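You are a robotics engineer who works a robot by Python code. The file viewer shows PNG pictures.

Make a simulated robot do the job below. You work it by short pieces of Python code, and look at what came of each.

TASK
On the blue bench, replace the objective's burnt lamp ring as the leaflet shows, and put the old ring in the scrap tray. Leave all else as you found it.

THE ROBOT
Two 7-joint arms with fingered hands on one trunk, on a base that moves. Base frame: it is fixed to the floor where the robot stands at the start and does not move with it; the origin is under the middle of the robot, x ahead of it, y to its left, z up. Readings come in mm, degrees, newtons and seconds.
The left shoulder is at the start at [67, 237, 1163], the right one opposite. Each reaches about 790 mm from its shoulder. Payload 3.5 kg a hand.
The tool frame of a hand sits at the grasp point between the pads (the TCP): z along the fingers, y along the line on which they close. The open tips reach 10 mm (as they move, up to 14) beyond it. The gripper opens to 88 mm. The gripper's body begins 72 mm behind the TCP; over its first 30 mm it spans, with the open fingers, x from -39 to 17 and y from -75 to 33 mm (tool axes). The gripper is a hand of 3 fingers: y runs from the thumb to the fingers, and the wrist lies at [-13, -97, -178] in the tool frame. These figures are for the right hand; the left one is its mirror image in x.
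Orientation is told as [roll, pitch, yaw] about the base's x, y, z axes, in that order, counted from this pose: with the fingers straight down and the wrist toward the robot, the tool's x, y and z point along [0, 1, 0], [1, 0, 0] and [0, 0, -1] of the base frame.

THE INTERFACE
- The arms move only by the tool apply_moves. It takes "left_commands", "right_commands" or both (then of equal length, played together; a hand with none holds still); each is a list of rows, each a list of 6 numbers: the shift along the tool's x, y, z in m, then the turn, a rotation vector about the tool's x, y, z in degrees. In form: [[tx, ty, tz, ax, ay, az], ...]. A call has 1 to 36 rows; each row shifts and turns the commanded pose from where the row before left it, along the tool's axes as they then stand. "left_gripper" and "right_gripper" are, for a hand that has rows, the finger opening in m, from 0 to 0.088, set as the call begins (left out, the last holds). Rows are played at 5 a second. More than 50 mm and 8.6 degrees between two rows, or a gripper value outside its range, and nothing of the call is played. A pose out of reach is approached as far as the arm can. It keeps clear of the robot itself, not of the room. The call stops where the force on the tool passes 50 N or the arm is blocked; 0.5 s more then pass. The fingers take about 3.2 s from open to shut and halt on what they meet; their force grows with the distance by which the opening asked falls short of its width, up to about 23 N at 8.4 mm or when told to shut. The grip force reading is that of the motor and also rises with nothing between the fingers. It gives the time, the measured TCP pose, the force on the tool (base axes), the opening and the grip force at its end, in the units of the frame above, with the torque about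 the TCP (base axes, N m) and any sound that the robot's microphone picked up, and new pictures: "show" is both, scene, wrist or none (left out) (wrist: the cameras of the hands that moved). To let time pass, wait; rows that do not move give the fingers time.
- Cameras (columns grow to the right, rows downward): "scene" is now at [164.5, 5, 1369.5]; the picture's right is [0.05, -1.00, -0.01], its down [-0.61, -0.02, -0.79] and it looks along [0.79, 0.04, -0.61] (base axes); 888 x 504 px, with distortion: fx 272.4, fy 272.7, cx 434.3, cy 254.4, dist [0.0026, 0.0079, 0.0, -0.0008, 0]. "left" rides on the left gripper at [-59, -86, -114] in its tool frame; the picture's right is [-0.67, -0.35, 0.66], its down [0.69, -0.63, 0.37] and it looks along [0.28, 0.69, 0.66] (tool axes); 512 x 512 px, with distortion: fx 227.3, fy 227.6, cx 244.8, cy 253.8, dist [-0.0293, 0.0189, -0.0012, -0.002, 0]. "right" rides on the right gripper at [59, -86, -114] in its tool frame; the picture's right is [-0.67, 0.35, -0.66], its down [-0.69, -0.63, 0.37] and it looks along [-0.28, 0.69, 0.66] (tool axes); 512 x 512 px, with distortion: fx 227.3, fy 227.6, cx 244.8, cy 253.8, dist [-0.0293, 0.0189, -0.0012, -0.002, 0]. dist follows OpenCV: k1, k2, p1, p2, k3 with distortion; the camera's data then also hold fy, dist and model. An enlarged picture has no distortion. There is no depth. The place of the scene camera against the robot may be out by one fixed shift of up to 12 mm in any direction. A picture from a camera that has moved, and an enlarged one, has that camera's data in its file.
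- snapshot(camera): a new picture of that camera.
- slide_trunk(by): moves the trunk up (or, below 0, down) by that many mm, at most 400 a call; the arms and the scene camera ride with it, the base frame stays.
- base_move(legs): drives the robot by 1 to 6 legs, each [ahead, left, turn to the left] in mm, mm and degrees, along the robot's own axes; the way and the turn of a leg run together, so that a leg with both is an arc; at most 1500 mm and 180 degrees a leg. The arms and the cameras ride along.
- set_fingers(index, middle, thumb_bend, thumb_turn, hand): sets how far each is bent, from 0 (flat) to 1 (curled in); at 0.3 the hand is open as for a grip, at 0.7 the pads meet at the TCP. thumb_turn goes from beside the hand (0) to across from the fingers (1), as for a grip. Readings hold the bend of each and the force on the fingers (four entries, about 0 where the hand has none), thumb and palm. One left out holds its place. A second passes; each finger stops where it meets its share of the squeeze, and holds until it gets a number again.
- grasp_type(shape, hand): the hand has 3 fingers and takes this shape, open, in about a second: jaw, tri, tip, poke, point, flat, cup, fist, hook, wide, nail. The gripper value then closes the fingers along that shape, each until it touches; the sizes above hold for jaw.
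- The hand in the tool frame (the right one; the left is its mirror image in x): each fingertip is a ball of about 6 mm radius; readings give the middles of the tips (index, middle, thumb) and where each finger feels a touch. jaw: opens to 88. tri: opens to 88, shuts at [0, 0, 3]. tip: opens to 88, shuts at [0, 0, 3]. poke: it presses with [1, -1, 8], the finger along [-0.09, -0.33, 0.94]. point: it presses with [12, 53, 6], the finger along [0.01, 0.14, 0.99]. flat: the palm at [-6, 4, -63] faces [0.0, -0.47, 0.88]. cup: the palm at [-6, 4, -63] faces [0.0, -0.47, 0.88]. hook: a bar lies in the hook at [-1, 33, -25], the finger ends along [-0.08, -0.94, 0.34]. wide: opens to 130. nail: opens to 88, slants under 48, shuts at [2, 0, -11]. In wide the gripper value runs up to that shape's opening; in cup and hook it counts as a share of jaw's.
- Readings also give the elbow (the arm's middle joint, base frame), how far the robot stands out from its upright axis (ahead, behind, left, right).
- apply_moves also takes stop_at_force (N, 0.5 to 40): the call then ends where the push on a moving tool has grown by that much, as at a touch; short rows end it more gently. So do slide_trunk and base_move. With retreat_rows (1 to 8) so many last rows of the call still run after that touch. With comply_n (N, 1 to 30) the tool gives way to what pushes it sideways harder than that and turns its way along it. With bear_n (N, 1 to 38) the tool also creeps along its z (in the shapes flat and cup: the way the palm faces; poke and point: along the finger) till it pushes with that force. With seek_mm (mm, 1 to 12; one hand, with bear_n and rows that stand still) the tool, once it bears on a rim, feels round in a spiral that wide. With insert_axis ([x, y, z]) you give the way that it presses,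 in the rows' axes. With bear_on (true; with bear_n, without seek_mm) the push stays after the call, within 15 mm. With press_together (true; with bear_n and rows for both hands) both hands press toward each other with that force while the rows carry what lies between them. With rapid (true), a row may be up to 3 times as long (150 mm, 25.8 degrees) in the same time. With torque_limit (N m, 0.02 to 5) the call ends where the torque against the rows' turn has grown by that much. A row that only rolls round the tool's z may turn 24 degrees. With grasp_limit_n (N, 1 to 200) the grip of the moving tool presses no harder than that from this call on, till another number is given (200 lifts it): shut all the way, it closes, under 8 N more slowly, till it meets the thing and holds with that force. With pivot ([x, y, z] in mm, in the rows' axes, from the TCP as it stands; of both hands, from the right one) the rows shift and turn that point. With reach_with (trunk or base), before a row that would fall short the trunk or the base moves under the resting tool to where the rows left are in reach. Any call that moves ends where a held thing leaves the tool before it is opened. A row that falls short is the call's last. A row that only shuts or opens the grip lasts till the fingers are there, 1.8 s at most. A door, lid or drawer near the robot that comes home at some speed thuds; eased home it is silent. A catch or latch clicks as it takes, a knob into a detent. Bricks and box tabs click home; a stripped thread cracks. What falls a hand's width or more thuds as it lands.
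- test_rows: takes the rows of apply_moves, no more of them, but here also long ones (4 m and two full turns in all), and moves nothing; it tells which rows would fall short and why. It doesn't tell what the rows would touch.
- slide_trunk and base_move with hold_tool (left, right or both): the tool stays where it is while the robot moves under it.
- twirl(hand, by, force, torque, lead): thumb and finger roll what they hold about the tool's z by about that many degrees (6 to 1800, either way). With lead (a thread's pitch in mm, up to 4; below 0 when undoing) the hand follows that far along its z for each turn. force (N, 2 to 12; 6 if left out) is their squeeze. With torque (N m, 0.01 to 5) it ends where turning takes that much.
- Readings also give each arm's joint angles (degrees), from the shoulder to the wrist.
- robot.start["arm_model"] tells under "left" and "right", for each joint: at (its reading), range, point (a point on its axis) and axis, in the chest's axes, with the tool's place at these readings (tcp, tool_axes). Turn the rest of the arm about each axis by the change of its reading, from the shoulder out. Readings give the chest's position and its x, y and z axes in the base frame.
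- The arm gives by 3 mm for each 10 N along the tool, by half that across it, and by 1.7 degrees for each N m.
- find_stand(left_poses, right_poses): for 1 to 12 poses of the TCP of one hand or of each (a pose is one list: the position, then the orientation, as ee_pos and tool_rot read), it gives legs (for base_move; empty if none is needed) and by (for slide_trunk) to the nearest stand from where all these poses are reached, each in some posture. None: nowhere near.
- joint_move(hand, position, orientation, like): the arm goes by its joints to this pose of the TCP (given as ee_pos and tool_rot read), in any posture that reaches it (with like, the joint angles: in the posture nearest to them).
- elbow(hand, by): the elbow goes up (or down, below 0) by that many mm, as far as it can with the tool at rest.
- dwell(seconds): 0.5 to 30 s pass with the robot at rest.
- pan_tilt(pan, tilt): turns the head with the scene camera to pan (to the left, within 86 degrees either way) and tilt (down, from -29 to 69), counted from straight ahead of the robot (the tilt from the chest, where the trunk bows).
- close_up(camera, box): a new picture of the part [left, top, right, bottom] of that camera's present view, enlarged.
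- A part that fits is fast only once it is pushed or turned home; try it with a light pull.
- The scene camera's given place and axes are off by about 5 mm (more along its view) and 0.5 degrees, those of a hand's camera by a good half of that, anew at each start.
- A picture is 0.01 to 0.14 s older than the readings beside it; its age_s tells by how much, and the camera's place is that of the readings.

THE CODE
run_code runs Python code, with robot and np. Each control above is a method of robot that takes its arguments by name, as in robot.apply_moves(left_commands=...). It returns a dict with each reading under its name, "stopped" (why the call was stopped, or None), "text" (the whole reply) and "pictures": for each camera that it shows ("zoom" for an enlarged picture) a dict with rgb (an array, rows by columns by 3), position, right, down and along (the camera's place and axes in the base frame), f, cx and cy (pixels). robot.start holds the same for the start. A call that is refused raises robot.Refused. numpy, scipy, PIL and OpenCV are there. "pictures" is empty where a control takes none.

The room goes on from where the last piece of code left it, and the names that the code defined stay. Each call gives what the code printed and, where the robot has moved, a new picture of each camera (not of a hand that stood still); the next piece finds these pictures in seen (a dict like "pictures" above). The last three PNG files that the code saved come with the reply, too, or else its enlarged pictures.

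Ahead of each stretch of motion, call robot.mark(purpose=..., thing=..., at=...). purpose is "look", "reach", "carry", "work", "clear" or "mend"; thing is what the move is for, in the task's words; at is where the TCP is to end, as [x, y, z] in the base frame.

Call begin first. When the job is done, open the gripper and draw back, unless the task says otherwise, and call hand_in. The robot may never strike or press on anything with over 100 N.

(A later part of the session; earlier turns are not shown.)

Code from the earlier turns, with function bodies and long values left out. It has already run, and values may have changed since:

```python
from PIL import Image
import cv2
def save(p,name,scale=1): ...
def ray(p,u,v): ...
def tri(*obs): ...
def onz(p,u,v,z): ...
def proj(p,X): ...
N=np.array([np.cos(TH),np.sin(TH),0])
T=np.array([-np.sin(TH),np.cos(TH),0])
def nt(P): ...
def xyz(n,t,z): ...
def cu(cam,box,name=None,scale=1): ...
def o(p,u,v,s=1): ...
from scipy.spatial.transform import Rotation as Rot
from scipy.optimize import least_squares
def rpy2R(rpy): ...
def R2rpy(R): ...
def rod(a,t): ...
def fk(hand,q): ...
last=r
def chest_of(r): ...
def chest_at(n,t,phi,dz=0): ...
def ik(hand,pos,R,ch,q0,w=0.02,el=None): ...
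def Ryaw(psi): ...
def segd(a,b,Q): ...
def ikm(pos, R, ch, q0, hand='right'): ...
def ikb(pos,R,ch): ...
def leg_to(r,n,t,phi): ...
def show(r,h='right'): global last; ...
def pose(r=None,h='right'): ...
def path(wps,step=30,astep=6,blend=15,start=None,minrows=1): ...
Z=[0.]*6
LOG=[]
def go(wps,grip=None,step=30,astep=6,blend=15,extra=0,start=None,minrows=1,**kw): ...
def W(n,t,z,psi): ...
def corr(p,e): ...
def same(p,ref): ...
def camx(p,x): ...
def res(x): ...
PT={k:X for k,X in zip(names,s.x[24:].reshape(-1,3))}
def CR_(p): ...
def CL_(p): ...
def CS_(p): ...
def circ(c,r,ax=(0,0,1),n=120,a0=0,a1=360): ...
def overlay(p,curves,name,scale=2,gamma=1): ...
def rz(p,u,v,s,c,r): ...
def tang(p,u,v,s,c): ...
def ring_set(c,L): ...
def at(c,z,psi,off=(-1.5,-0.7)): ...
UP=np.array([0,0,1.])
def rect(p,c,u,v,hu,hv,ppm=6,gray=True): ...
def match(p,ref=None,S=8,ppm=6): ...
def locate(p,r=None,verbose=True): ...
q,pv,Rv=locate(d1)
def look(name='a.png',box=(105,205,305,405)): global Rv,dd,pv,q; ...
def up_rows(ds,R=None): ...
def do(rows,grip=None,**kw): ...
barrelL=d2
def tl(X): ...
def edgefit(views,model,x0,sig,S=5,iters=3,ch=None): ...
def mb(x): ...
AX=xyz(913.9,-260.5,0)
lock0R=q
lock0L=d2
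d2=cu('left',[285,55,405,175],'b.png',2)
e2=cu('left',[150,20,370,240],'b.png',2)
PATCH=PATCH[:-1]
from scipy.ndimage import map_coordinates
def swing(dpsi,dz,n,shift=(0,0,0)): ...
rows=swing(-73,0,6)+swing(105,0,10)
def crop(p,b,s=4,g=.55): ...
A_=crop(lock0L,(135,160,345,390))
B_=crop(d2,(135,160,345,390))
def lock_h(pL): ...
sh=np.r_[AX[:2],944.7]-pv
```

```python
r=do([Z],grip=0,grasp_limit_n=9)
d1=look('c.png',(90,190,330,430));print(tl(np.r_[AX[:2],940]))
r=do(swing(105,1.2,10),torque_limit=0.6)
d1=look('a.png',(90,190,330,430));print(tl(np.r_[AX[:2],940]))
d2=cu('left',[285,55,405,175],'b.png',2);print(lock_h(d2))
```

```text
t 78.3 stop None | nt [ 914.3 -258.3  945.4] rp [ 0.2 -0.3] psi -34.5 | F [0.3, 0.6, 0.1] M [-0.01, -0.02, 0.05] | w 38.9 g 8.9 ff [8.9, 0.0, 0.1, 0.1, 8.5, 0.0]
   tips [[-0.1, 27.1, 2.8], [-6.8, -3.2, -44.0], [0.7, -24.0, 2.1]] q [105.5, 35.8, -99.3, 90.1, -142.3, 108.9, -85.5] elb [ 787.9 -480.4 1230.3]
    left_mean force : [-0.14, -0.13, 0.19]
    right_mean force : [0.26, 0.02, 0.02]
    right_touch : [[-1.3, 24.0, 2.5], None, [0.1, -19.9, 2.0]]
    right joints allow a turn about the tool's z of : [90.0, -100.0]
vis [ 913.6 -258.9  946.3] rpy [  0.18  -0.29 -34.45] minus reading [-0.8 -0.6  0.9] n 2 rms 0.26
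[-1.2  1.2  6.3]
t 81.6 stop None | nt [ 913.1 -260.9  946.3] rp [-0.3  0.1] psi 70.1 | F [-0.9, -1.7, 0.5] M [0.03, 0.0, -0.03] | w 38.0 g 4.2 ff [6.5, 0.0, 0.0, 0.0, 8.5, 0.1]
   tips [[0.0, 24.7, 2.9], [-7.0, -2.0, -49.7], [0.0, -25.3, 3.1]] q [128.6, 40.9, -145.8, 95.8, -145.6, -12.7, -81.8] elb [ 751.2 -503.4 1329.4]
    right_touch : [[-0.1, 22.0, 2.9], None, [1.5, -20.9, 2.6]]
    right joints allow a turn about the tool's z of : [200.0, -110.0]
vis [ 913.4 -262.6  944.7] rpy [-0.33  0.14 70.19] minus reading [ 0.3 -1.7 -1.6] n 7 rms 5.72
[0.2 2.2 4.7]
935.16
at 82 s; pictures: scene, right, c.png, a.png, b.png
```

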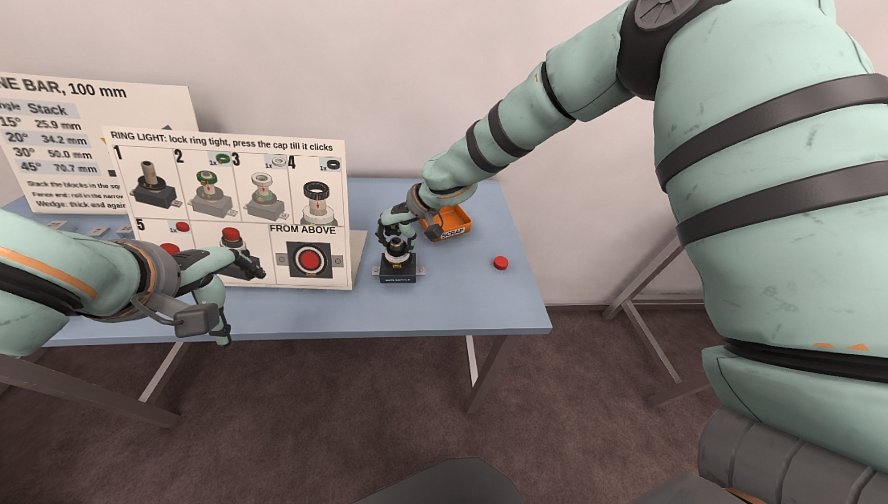

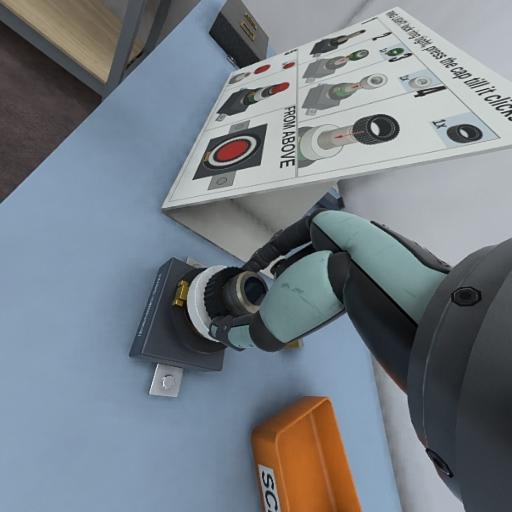

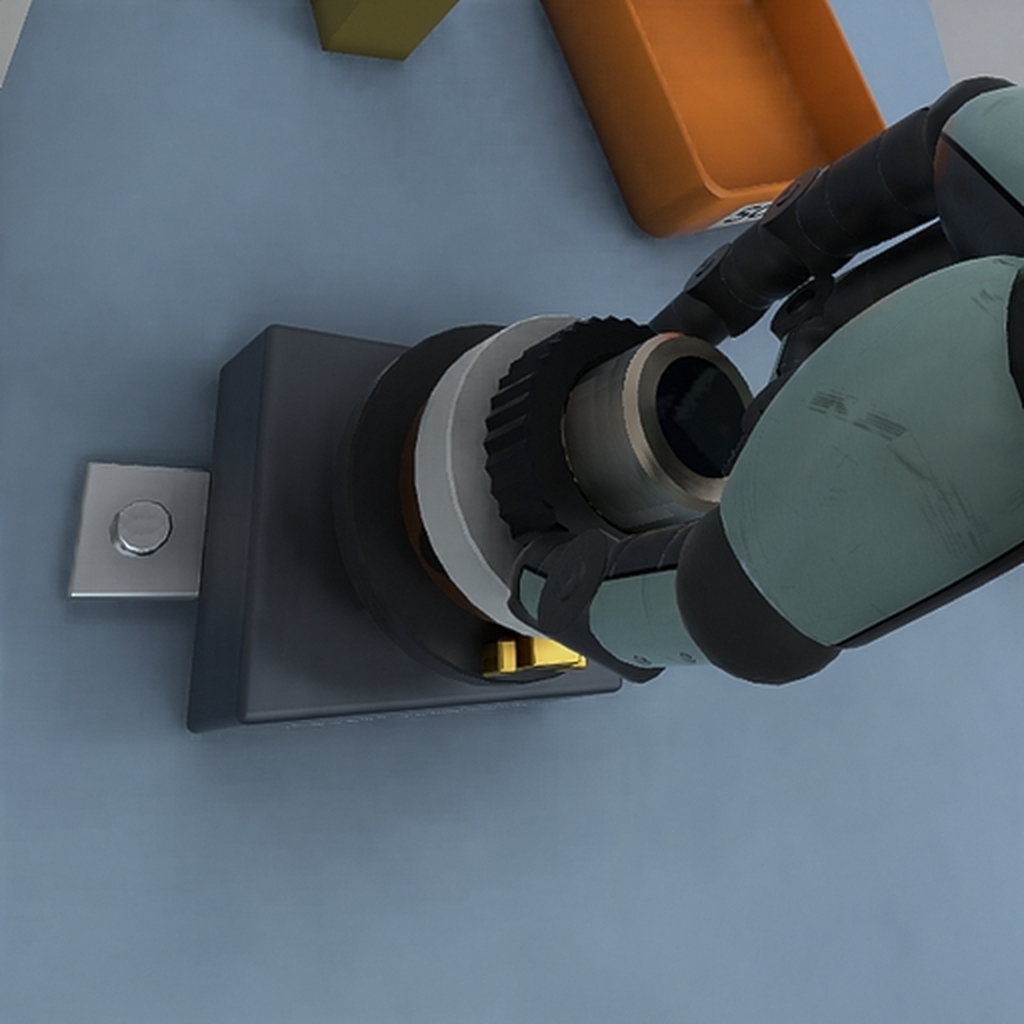

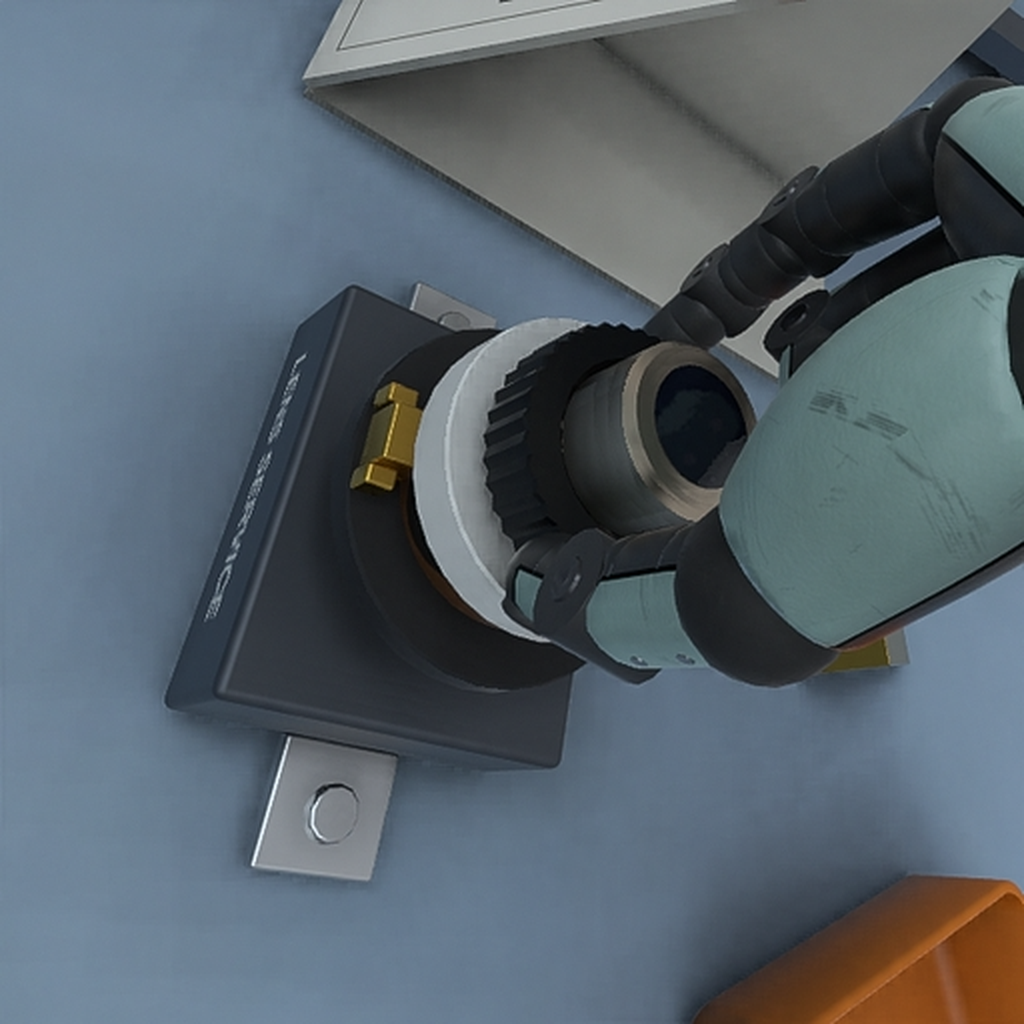

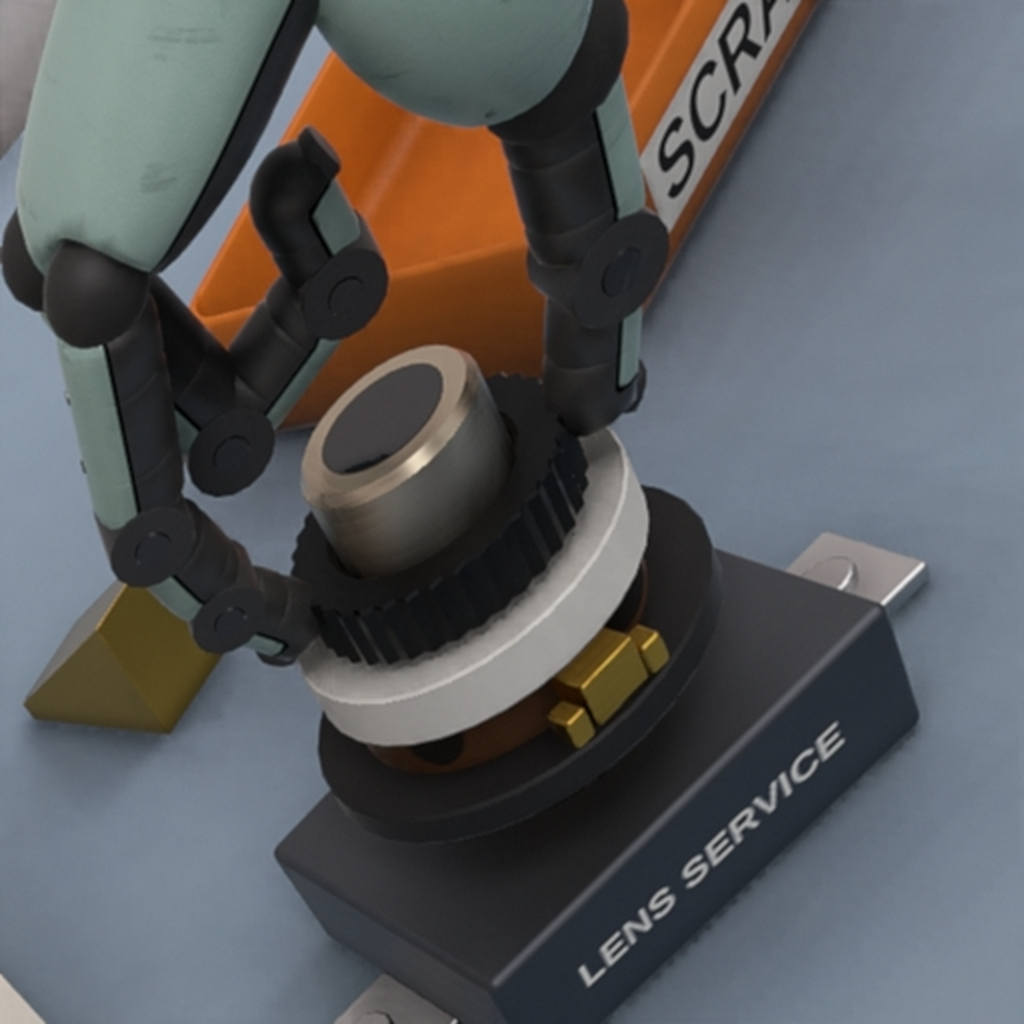

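```python
LREFP=CL_(lock0L)
LPATCH=[(xyz(880,t,875),T,UP,8,5) for t in (-240,-260,-280)]+[(PT['r ear front'],N,T,5,5),(PT['blk fl top'],N,T,6,6)]
def CL(pL,ref=None,S=4):
    global PATCH
    p=CL_(pL);keep=PATCH;PATCH=LPATCH
    try: ms=match(p,ref or LREFP,S=S,ppm=5)
    finally: PATCH=keep
    d=np.median([m[1]-proj(p,m[0])[0] for m in ms],axis=0)
    p['cx']+=d[0];p['cy']+=d[1];return p
def lock_h(pL):
    p=CL(pL);im=np.asarray(p['rgb']).astype(float).mean(2)
    zs=np.linspace(932,942,101);pr=[]
    for z in zs:
        uv=proj(p,circ(np.r_[AX[:2],z],21.7,n=200,a0=110,a1=190));pr.append(map_coordinates(im,[uv[:,1],uv[:,0]],order=1))
    return round(932+10*np.clip((np.array(pr)-45)/30,0,1).mean(),2)
print(lock_h(lock0L),lock_h(barrelL),lock_h(e2) if False else '',lock_h(d2))
```

```text
935.01 934.99  935.66
at 82 s; pictures: none, as the robot has not moved
```

```python
r=do(up_rows([1,1,1,1]),stop_at_force=3)
d2=cu('left',[285,55,405,175],'b.png',2);print(lock_h(d2))
d1=look('a.png',(90,190,330,430));print(tl(np.r_[AX[:2],940]))
```

```text
t 82.9 stop stopped in row 4 (right hand): the force on the tool changed by as much as was asked; the commanded pose now lies on the row's line, as far along as the tool got | nt [ 913.3 -260.5  946.8] rp [-0.3  0.1] psi 69.9 | F [-0.4, -2.8, -0.1] M [0.01, 0.0, -0.02] | w 37.0 g 8.9 ff [6.7, 0.0, 0.0, 0.0, 8.8, 0.0]
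   tips [[0.0, 24.7, 2.9], [-7.0, -2.0, -49.7], [-0.1, -26.2, 3.1]] q [128.7, 40.8, -145.8, 95.8, -145.5, -12.7, -81.6] elb [ 753.2 -501.3 1330.1]
    right_touch : [[0.2, 20.1, 2.5], None, [0.7, -21.3, 3.1]]
    right joints allow a turn about the tool's z of : [200.0, -110.0]
    stopped in row 4 (right hand) : the force on the tool changed by as much as was asked; the commanded pose now lies on the row's line, as far along as the tool got
935.78
vis [ 912.4 -262.1  945.8] rpy [-0.3   0.14 69.94] minus reading [-0.9 -1.7 -1. ] n 7 rms 5.31
[-0.8  2.1  5.8]
at 83 s; pictures: scene, b.png, a.png
```

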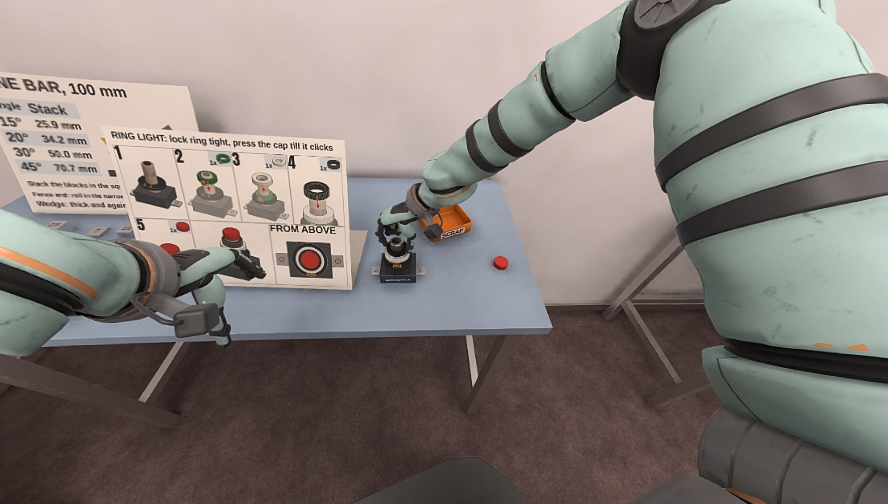

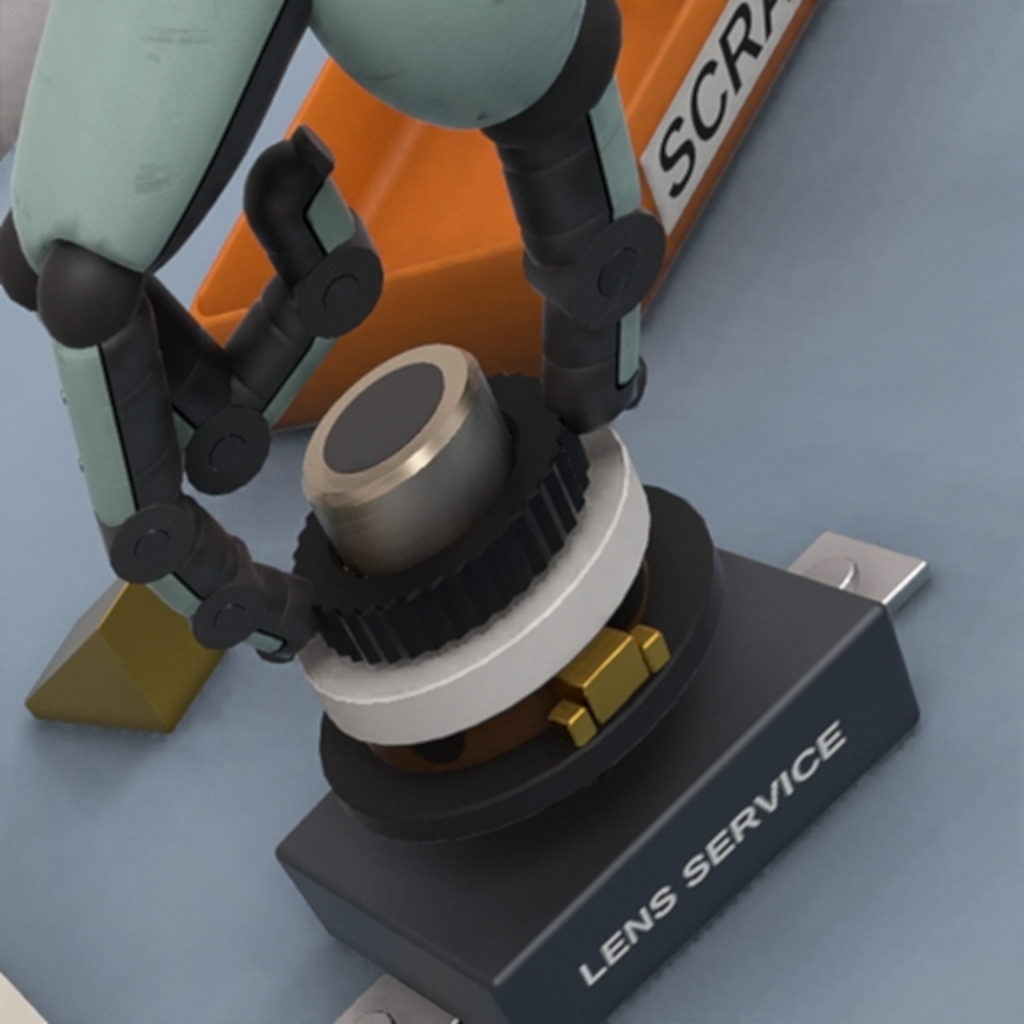

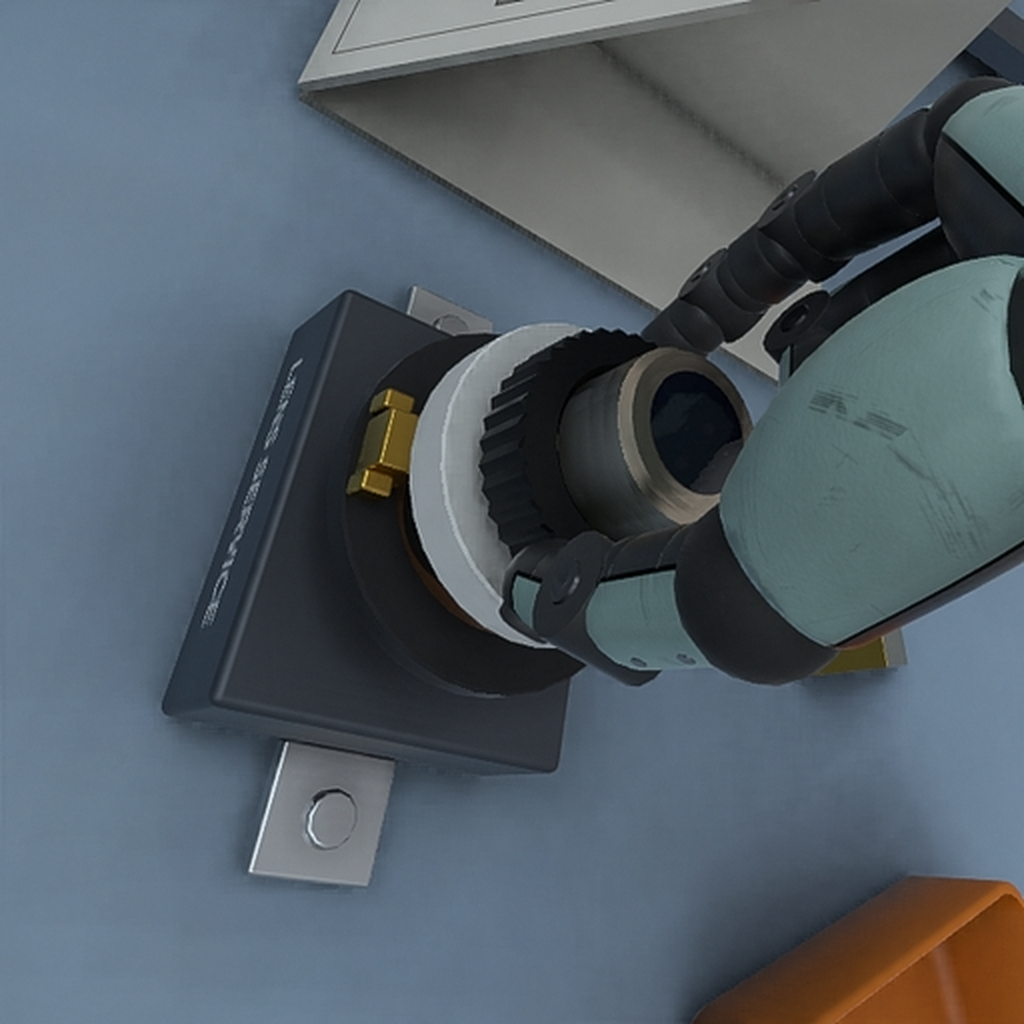

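```python
def locate(p,r=None,verbose=True):
    pc=CR_(p);ms=match(pc);X=np.array([m[0] for m in ms]);U=np.array([m[1] for m in ms])
    for k in range(2):
        s=least_squares(lambda e:np.r_[(proj(corr(pc,e),X)-U).ravel()/.4,e/np.array([2,2,2,.15,.15,.15])],np.zeros(6),loss='soft_l1')
        ok=np.linalg.norm(s.fun[:-6].reshape(-1,2),axis=1)*.4<1.5
        if ok.all() or ok.sum()<2: break
        X,U=X[ok],U[ok]
    q=corr(pc,s.x);Ma=np.array([pc[k] for k in ('right','down','along')]).T;Mb=np.array([q[k] for k in ('right','down','along')]).T
    D=Mb@Ma.T;p0,R0=pose(r);pt=q['position']+D@(p0-pc['position']);Rt=D@R0
    if verbose: print('vis',nt(pt),'rpy',np.round(R2rpy(Rt)-[0,0,15.9],2).tolist(),'minus reading',nt(pt-p0),'n',len(X),'rms',round(float(np.sqrt(np.mean((s.fun[:-6]*.4)**2))),2))
    locate.e=s.x
    return q,pt,Rt
def psi(r=None): return (r or last)['right_tool_rot'][2]-15.9
def quiet(rows,grip=None,**kw):
    global last
    if grip is not None: kw['right_gripper']=grip/1000
    r=robot.apply_moves(right_commands=rows,**kw);last=r;LOG.append(r)
    print(' t',r['clock'],(r['stopped'] or '')[:90],nt(r['right_ee_pos']),'psi',round(psi(r),1),'F',r.get('right_mean force',r['right_force']),'Mz',r['right_wrist_torque'][2],'ff',r['right_finger forces'],r.get('right_touch',''),r.get('heard',''))
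    return r
turned=465;h_prev=935.7
sh=-1.2*T+np.array([0,0,-1.8])
for k in range(3):
    r=quiet([Z],grip=53)
    r=quiet(swing(-40-psi(),0,6,sh))
    r=quiet([Z],grip=0)
    r=quiet(swing(102,2.0,9),torque_limit=0.6);turned+=102
    d2=cu('left',[285,55,405,175],'b.png',2);h=lock_h(d2);print('turned',turned,'h',h,r['right_joint angles'])
    if r['stopped'] or h-h_prev>0.7: break
    h_prev=h;sh=np.array([0,0,-1.75])
d1=look('a.png',(90,190,330,430));print(tl(np.r_[AX[:2],940]))
```

```text
t 84.4  [ 913.5 -258.8  946.5] psi 69.9 F [-0.12, -0.7, -0.93] Mz 0.01 ff [0.0, 0.0, 0.1, 0.0, 0.0, 0.0]  
 t 86.1  [ 913.2 -258.5  944.7] psi -39.8 F [0.1, 0.0, -0.1] Mz -0.01 ff [0.0, 0.1, 0.0, 0.0, 0.1, 0.1]  
 t 88.1  [ 913.4 -258.3  944.5] psi -39.5 F [-0.03, 0.02, -0.2] Mz -0.03 ff [8.8, 0.0, 0.0, 0.1, 8.6, 0.1] [[-0.1, 23.0, 3.3], None, [0.5, -18.9, 2.1]] 
 t 90.4  [ 915.  -261.9  947.4] psi 62.4 F [-0.2, -3.2, -3.8] Mz -0.01 ff [7.0, 0.0, 0.0, 0.0, 9.7, 0.1] [[-0.3, 21.5, 2.5], None, [-0.3, -20.1, 2.6]] 
turned 567 h 935.96 [117.1, 52.8, -123.9, 99.3, -87.9, 18.9, -162.1]
 t 92.5  [ 914.7 -260.2  946.8] psi 62.4 F [0.19, -0.82, -0.19] Mz -0.02 ff [0.0, 0.0, 0.0, 0.1, 0.0, 0.1]  
 t 94.2  [ 911.8 -259.7  945.6] psi -40.0 F [0.2, -0.3, -0.5] Mz -0.04 ff [0.0, 0.0, 0.0, 0.1, 0.0, 0.0]  
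 t 96.3  [ 912.4 -259.3  946.4] psi -40.2 F [0.27, -0.13, 0.15] Mz 0.02 ff [8.7, 0.0, 0.0, 0.0, 8.5, 0.1] [[0.1, 25.0, 3.8], None, [1.3, -18.8, 2.7]] 
 t 98.5  [ 915.7 -262.6  946.8] psi 62.0 F [0.4, -2.7, -1.2] Mz -0.06 ff [6.5, 0.0, 0.0, 0.0, 9.4, 0.0] [[-1.1, 23.0, 2.5], None, [1.4, -20.3, 1.3]] 
turned 669 h 936.2 [117.9, 52.1, -125.5, 99.5, -89.5, 17.4, -158.6]
 t 99.9  [ 914.3 -259.3  948. ] psi 61.8 F [0.36, -1.05, -1.17] Mz 0.04 ff [0.0, 0.0, 0.0, 0.0, 0.0, 0.0]  
 t 101.6  [ 912.4 -261.4  943.9] psi -40.1 F [-0.3, -0.3, -0.6] Mz 0.03 ff [0.0, 0.0, 0.0, 0.0, 0.0, 0.0]  
 t 103.3  [ 912.4 -261.6  943.8] psi -40.0 F [-0.07, -0.38, 0.1] Mz -0.04 ff [7.9, 0.0, 0.1, 0.0, 7.7, 0.0] [[0.9, 23.1, 3.0], None, [1.5, -21.6, 3.0]] 
 t 105.6  [ 914.6 -261.2  946.5] psi 62.4 F [4.0, -1.5, -3.3] Mz -0.02 ff [8.4, 0.1, 0.0, 0.0, 8.3, 0.0] [[-0.4, 23.3, 3.0], None, [0.1, -20.7, 2.9]] 
turned 771 h 936.04 [116.3, 53.2, -122.8, 99.4, -89.3, 19.6, -161.6]
vis [ 915.5 -263.7  945.7] rpy [-0.55, -0.44, 62.25] minus reading [ 0.8 -2.6 -0.8] n 7 rms 0.3
[3.  2.1 5.7]
at 106 s; pictures: scene, right, b.png, a.png
```

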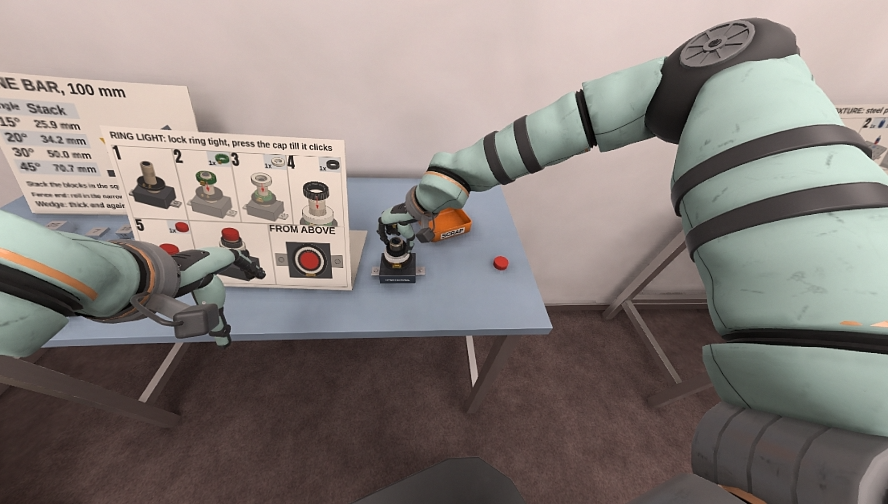

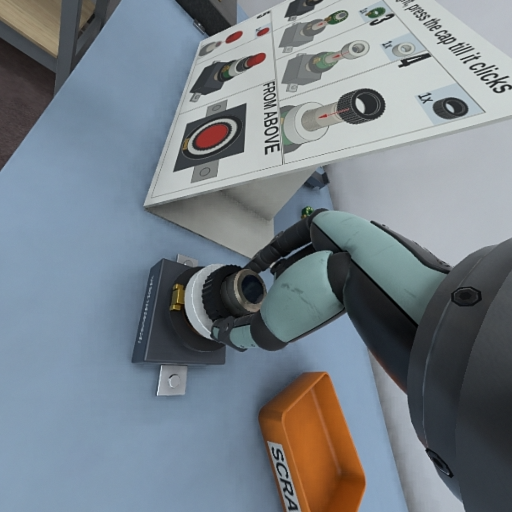

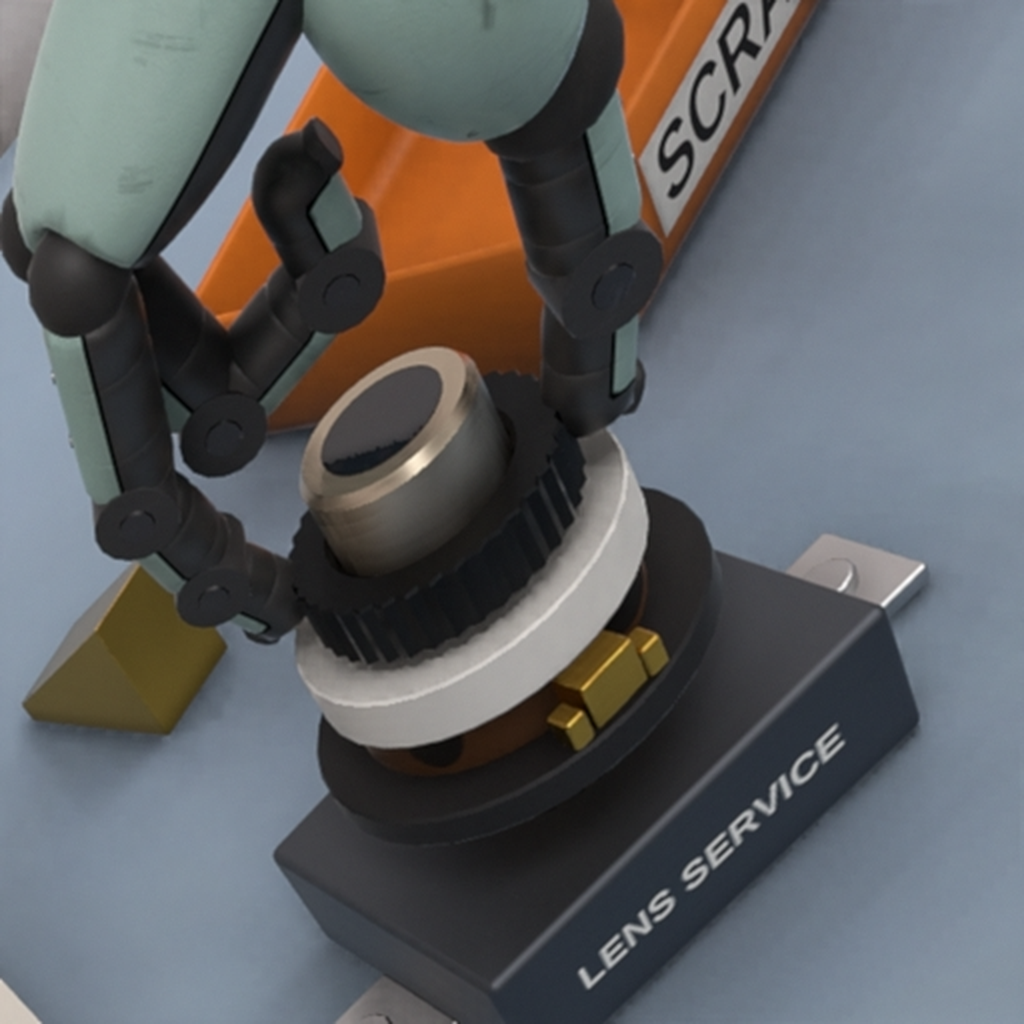

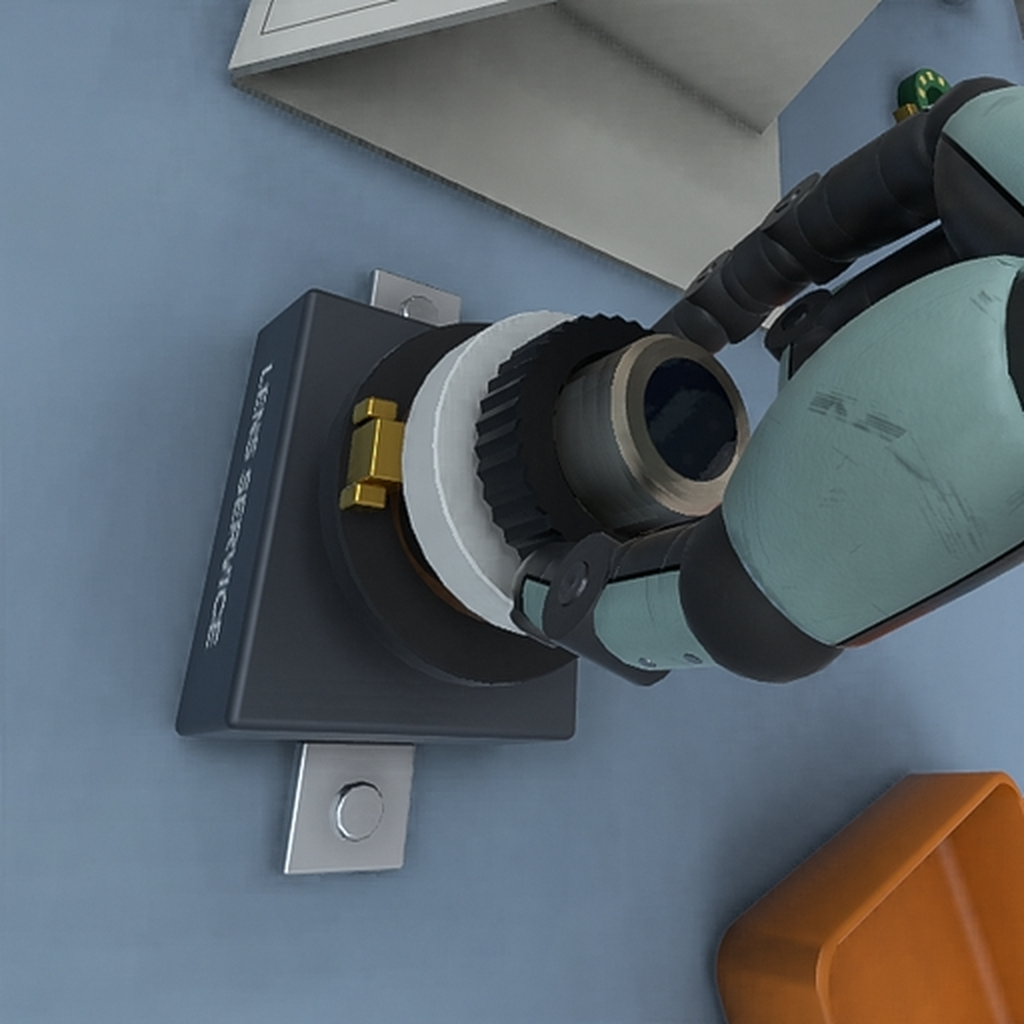

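```python
h_prev=936.3;sh=np.array([0,0,-1.8])+0.6*N
for k in range(4):
    r=quiet([Z],grip=53)
    r=quiet(swing(-42-psi(),0,6,sh))
    r=quiet([Z],grip=0)
    r=quiet(swing(102,2.0,9),torque_limit=0.6);turned+=102
    d2=cu('left',[285,55,405,175],'b.png',2);h=lock_h(d2);print('turned',turned,'h',h,r['right_joint angles'])
    if r['stopped'] or h-h_prev>0.65: break
    h_prev=h;sh=np.array([0,0,-1.8])
d1=look('a.png',(90,190,330,430));print(tl(np.r_[AX[:2],940]))
```

```text
t 107.5  [ 915.6 -261.2  946.6] psi 62.4 F [0.82, -0.35, -0.87] Mz 0.0 ff [0.0, 0.1, 0.0, 0.0, 0.0, 0.1]  
 t 109.2  [ 913.1 -260.2  944.7] psi -42.3 F [-0.1, -0.2, 0.6] Mz 0.0 ff [0.1, 0.1, 0.1, 0.0, 0.0, 0.0]  
 t 111.3  [ 912.9 -260.   944.8] psi -42.3 F [0.04, -0.21, 0.16] Mz -0.02 ff [8.9, 0.0, 0.0, 0.1, 8.8, 0.0] [[0.2, 23.3, 3.2], None, [0.0, -19.0, 3.0]] 
 t 113.5  [ 915.4 -262.9  946.2] psi 59.8 F [0.2, -1.2, -4.2] Mz -0.07 ff [7.7, 0.0, 0.0, 0.1, 8.5, 0.0] [[-0.7, 23.6, 2.6], None, [0.2, -19.8, 1.6]] 
turned 873 h 936.21 [117.0, 52.6, -124.1, 99.9, -94.8, 19.2, -153.1]
 t 114.9  [ 913.8 -260.3  947.5] psi 59.7 F [0.35, -0.14, -1.66] Mz 0.01 ff [0.0, 0.0, 0.1, 0.0, 0.0, 0.1]  
 t 116.7  [ 912.3 -260.2  945.1] psi -42.0 F [-0.5, 0.7, -0.2] Mz 0.0 ff [0.1, 0.0, 0.1, 0.0, 0.1, 0.0]  
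 t 118.2  [ 912.5 -260.2  944.9] psi -41.9 F [0.39, -0.27, -0.16] Mz -0.02 ff [8.3, 0.0, 0.0, 0.0, 7.5, 0.0] [[-0.3, 23.9, 3.2], None, [1.0, -20.4, 1.3]] 
 t 120.5  [ 915.3 -261.5  945.3] psi 59.9 F [0.6, -0.9, -1.4] Mz -0.04 ff [7.3, 0.0, 0.0, 0.1, 8.2, 0.1] [[-0.6, 22.9, 3.2], None, [-0.3, -20.4, 2.4]] 
turned 975 h 936.18 [117.6, 52.1, -125.1, 99.7, -93.5, 18.3, -153.5]
 t 121.8  [ 914.5 -260.6  946. ] psi 59.8 F [0.58, -0.54, -0.65] Mz 0.01 ff [0.0, 0.1, 0.0, 0.0, 0.1, 0.0]  
 t 123.5  [ 914.8 -260.8  943.6] psi -41.9 F [0.7, -0.3, -0.5] Mz 0.01 ff [0.1, 0.0, 0.0, 0.1, 0.0, 0.0]  
 t 125.0  [ 915.  -261.1  943.5] psi -41.8 F [0.34, -0.25, 0.12] Mz -0.03 ff [8.4, 0.0, 0.0, 0.1, 7.6, 0.0] [[-0.6, 22.2, 3.2], None, [0.3, -20.7, 2.0]] 
 t 127.3  [ 915.6 -260.7  944.7] psi 60.1 F [1.1, -1.1, -4.8] Mz 0.0 ff [7.9, 0.0, 0.0, 0.1, 8.5, 0.1] [[0.1, 21.6, 2.8], None, [-1.2, -21.3, 3.2]] 
turned 1077 h 936.2 [118.2, 52.0, -125.6, 99.9, -93.2, 18.0, -153.5]
 t 128.9  [ 914.8 -260.   945.4] psi 60.0 F [0.14, -0.17, -1.0] Mz 0.02 ff [0.0, 0.0, 0.0, 0.0, 0.0, 0.0]  
 t 130.7  [ 914.1 -260.2  943.6] psi -41.9 F [-0.1, 0.6, -0.5] Mz -0.01 ff [0.0, 0.0, 0.1, 0.0, 0.0, 0.0]  
 t 132.4  [ 914.2 -260.6  943.7] psi -41.8 F [0.71, -0.4, -0.04] Mz -0.01 ff [9.3, 0.0, 0.0, 0.0, 7.6, 0.1] [[0.2, 20.6, 3.8], None, [1.3, -20.9, 3.5]] 
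 t 135.3  [ 915.3 -260.1  945.6] psi 60.2 F [1.9, 0.7, -1.1] Mz 0.0 ff [9.4, 0.0, 0.1, 0.0, 8.0, 0.0] [[-0.2, 20.5, 3.0], None, [-0.2, -22.0, 1.6]] 
turned 1179 h 936.64 [118.8, 51.8, -126.2, 100.1, -93.1, 17.3, -152.9]
vis [ 914.9 -261.8  945.7] rpy [-0.51, -0.15, 60.23] minus reading [-0.3 -1.7  0.1] n 5 rms 0.14
[1.6 0.6 5.7]
at 135 s; pictures: scene, b.png, a.png
```

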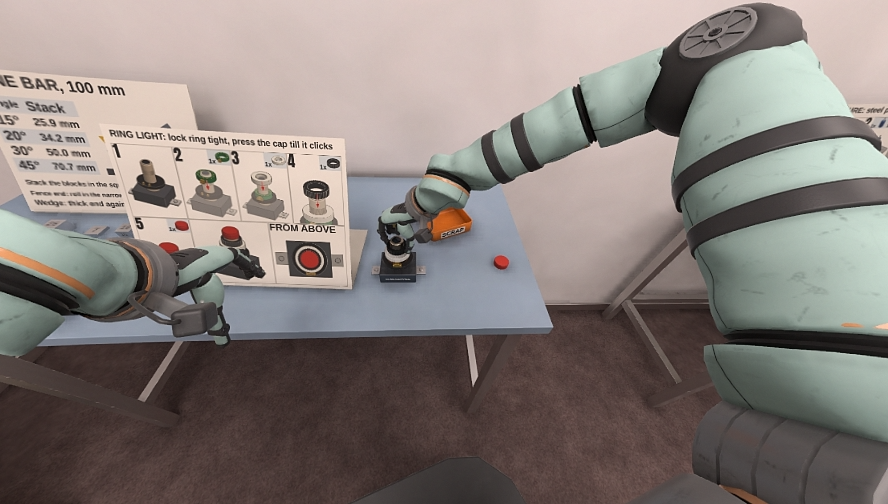

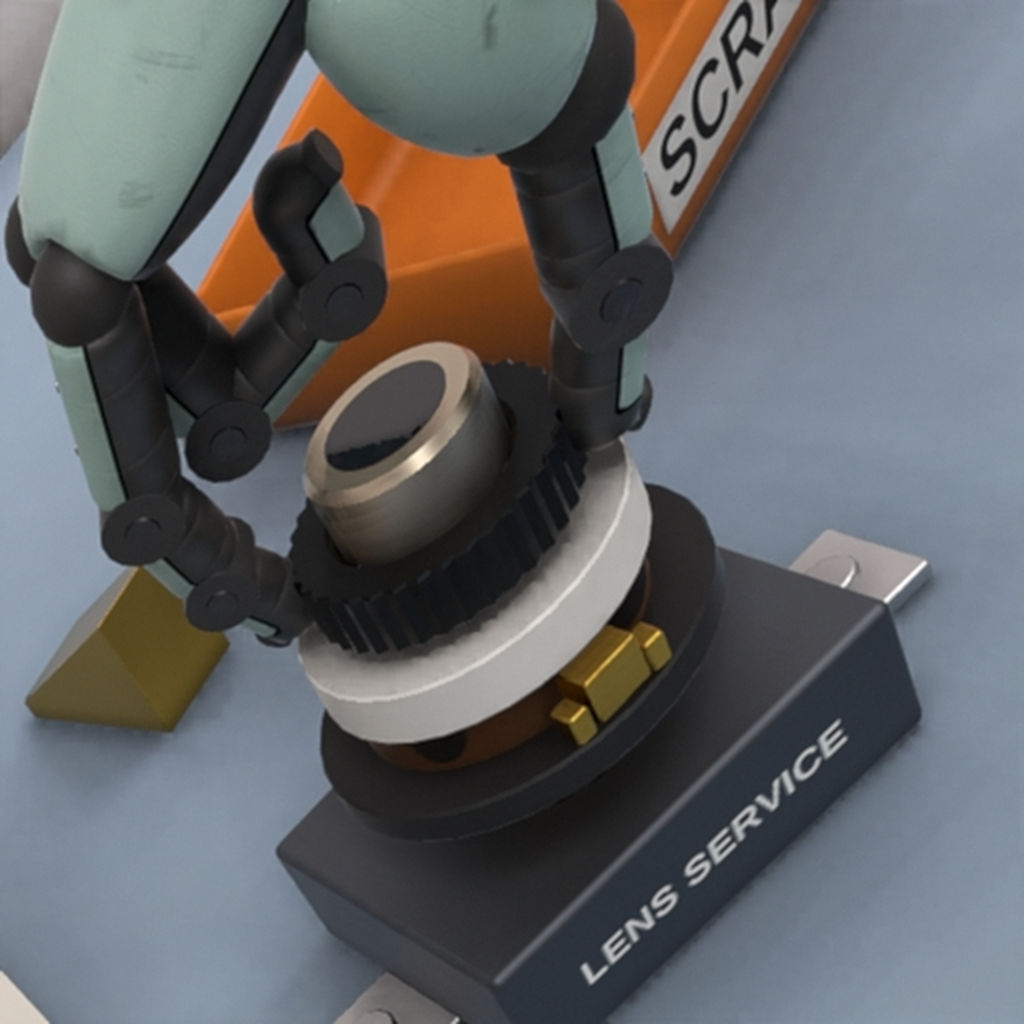

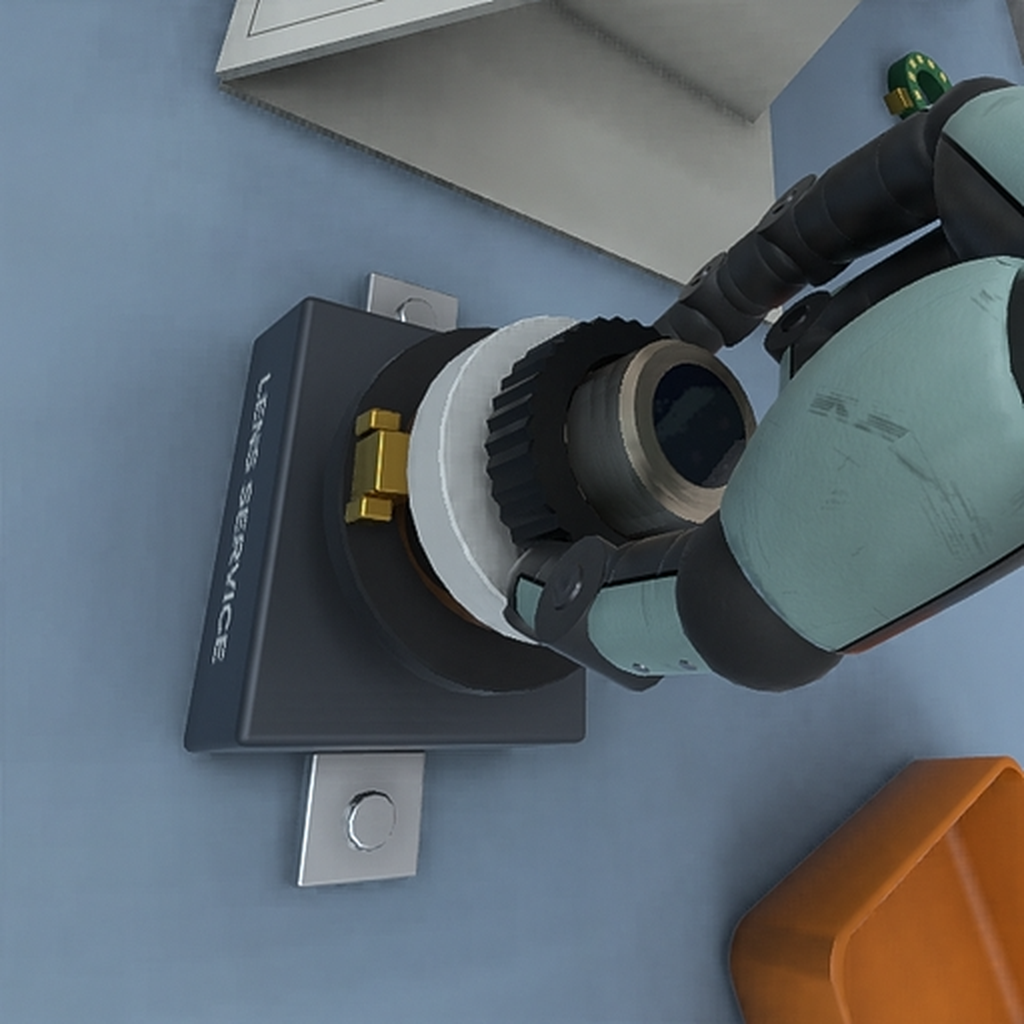

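```python
def unwrap(p,rad,z0,z1,a0,a1,ppm=16,g=.5,c=None):
    c=AX if c is None else c
    zs=np.arange(z1,z0,-1/ppm);n=int(np.radians(a1-a0)*rad*ppm)
    G=np.stack([circ(np.r_[c[:2],z],rad,n=n,a0=a0,a1=a1) for z in zs]);uv=proj(p,G.reshape(-1,3)).reshape(len(zs),n,2).astype(np.float32)
    im=cv2.remap(np.asarray(p['rgb']).astype(np.uint8),uv[...,0],uv[...,1],cv2.INTER_CUBIC);im=(255*(im/255.)**g).astype(np.uint8)
    for z in range(int(np.ceil(z0)),int(z1)+1):
        y=int((z1-z)*ppm);cv2.line(im,(0,y),(12,y),(255,255,0),1)
        if z%2==0: cv2.putText(im,str(z),(14,y+4),0,.4,(255,255,0),1)
    return im
Image.fromarray(np.hstack([unwrap(CL(lock0L),22,928,956,115,195),unwrap(CL(d2),22,928,956,115,195)])).save('a.png')
Image.fromarray(np.hstack([unwrap(lock0R,22,928,956,150,205),unwrap(q,22,928,956,170,225)])).save('b.png')
```

```text
at 135 s; pictures: a.png, b.png
```

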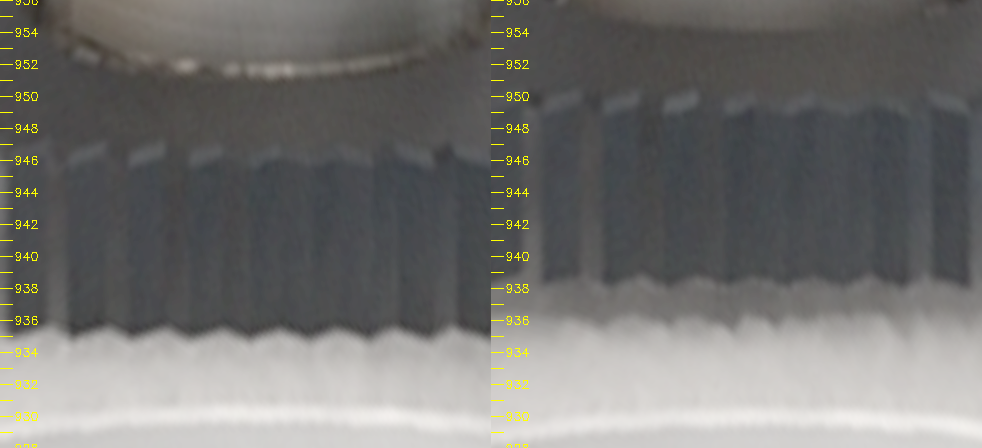

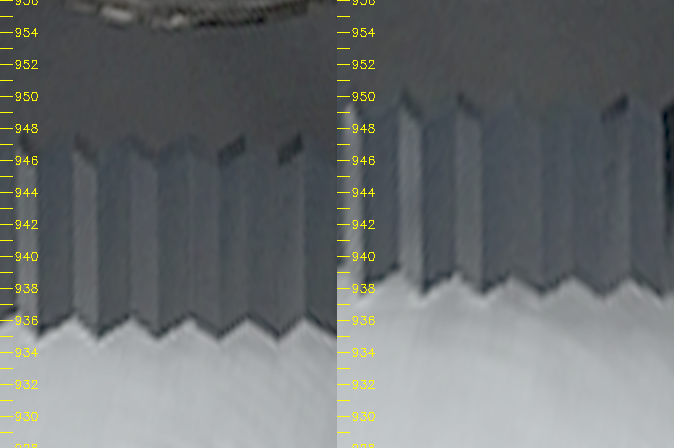

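```python
def lock_hR(q,a0=172,a1=222):
    im=np.asarray(q['rgb']).astype(float).mean(2);zs=np.linspace(932,945,131);pr=[]
    for z in zs:
        uv=proj(q,circ(np.r_[AX[:2],z],22,n=150,a0=a0,a1=a1));pr.append(map_coordinates(im,[uv[:,1],uv[:,0]],order=1))
    return round(932+13*np.clip((np.array(pr)-55)/20,0,1).mean(),2)
print(lock_hR(lock0R,150,200),lock_hR(q))
robot.mark(purpose='work',thing='lock ring',at=list(np.r_[AX[:2],980]))
rows=up_rows([1.5,1.5,2,3,4,4,4,4,4,4]);rows[0][0]+=0.0006
r=do(rows,stop_at_force=4)
d2=cu('left',[285,55,405,175],'b.png',2)
d1=look('a.png',(90,190,330,430));print(tl(np.r_[AX[:2],940]),lock_hR(q))
```

```text
935.5 938.14
t 136.3 stop stopped in row 3 (right hand): the force on the tool changed by as much as was asked; the commanded pose now lies on the row's line, as far along as the tool got | nt [ 915.  -260.4  945.8] rp [-0.5 -0.2] psi 60.2 | F [2.8, 1.8, 0.5] M [0.01, 0.01, 0.0] | w 36.5 g 8.8 ff [9.7, 0.0, 0.0, 0.0, 7.9, 0.0]
   tips [[0.3, 24.5, 2.4], [-6.9, -1.9, -50.4], [-0.5, -24.8, 1.3]] q [118.8, 51.9, -126.2, 100.3, -93.4, 17.4, -152.6] elb [ 764.7 -555.8 1298.1]
    right_touch : [[-0.4, 21.1, 3.6], None, [-0.1, -21.4, 2.4]]
    right joints allow a turn about the tool's z of : [0.0, 0.0]
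    stopped in row 3 (right hand) : the force on the tool changed by as much as was asked; the commanded pose now lies on the row's line, as far along as the tool got
vis [ 914.3 -262.2  945.9] rpy [-0.5, -0.17, 60.2] minus reading [-0.6 -1.8  0.1] n 5 rms 0.15
[1.2 1.2 5.9] 938.2
at 136 s; pictures: scene, b.png, a.png
```

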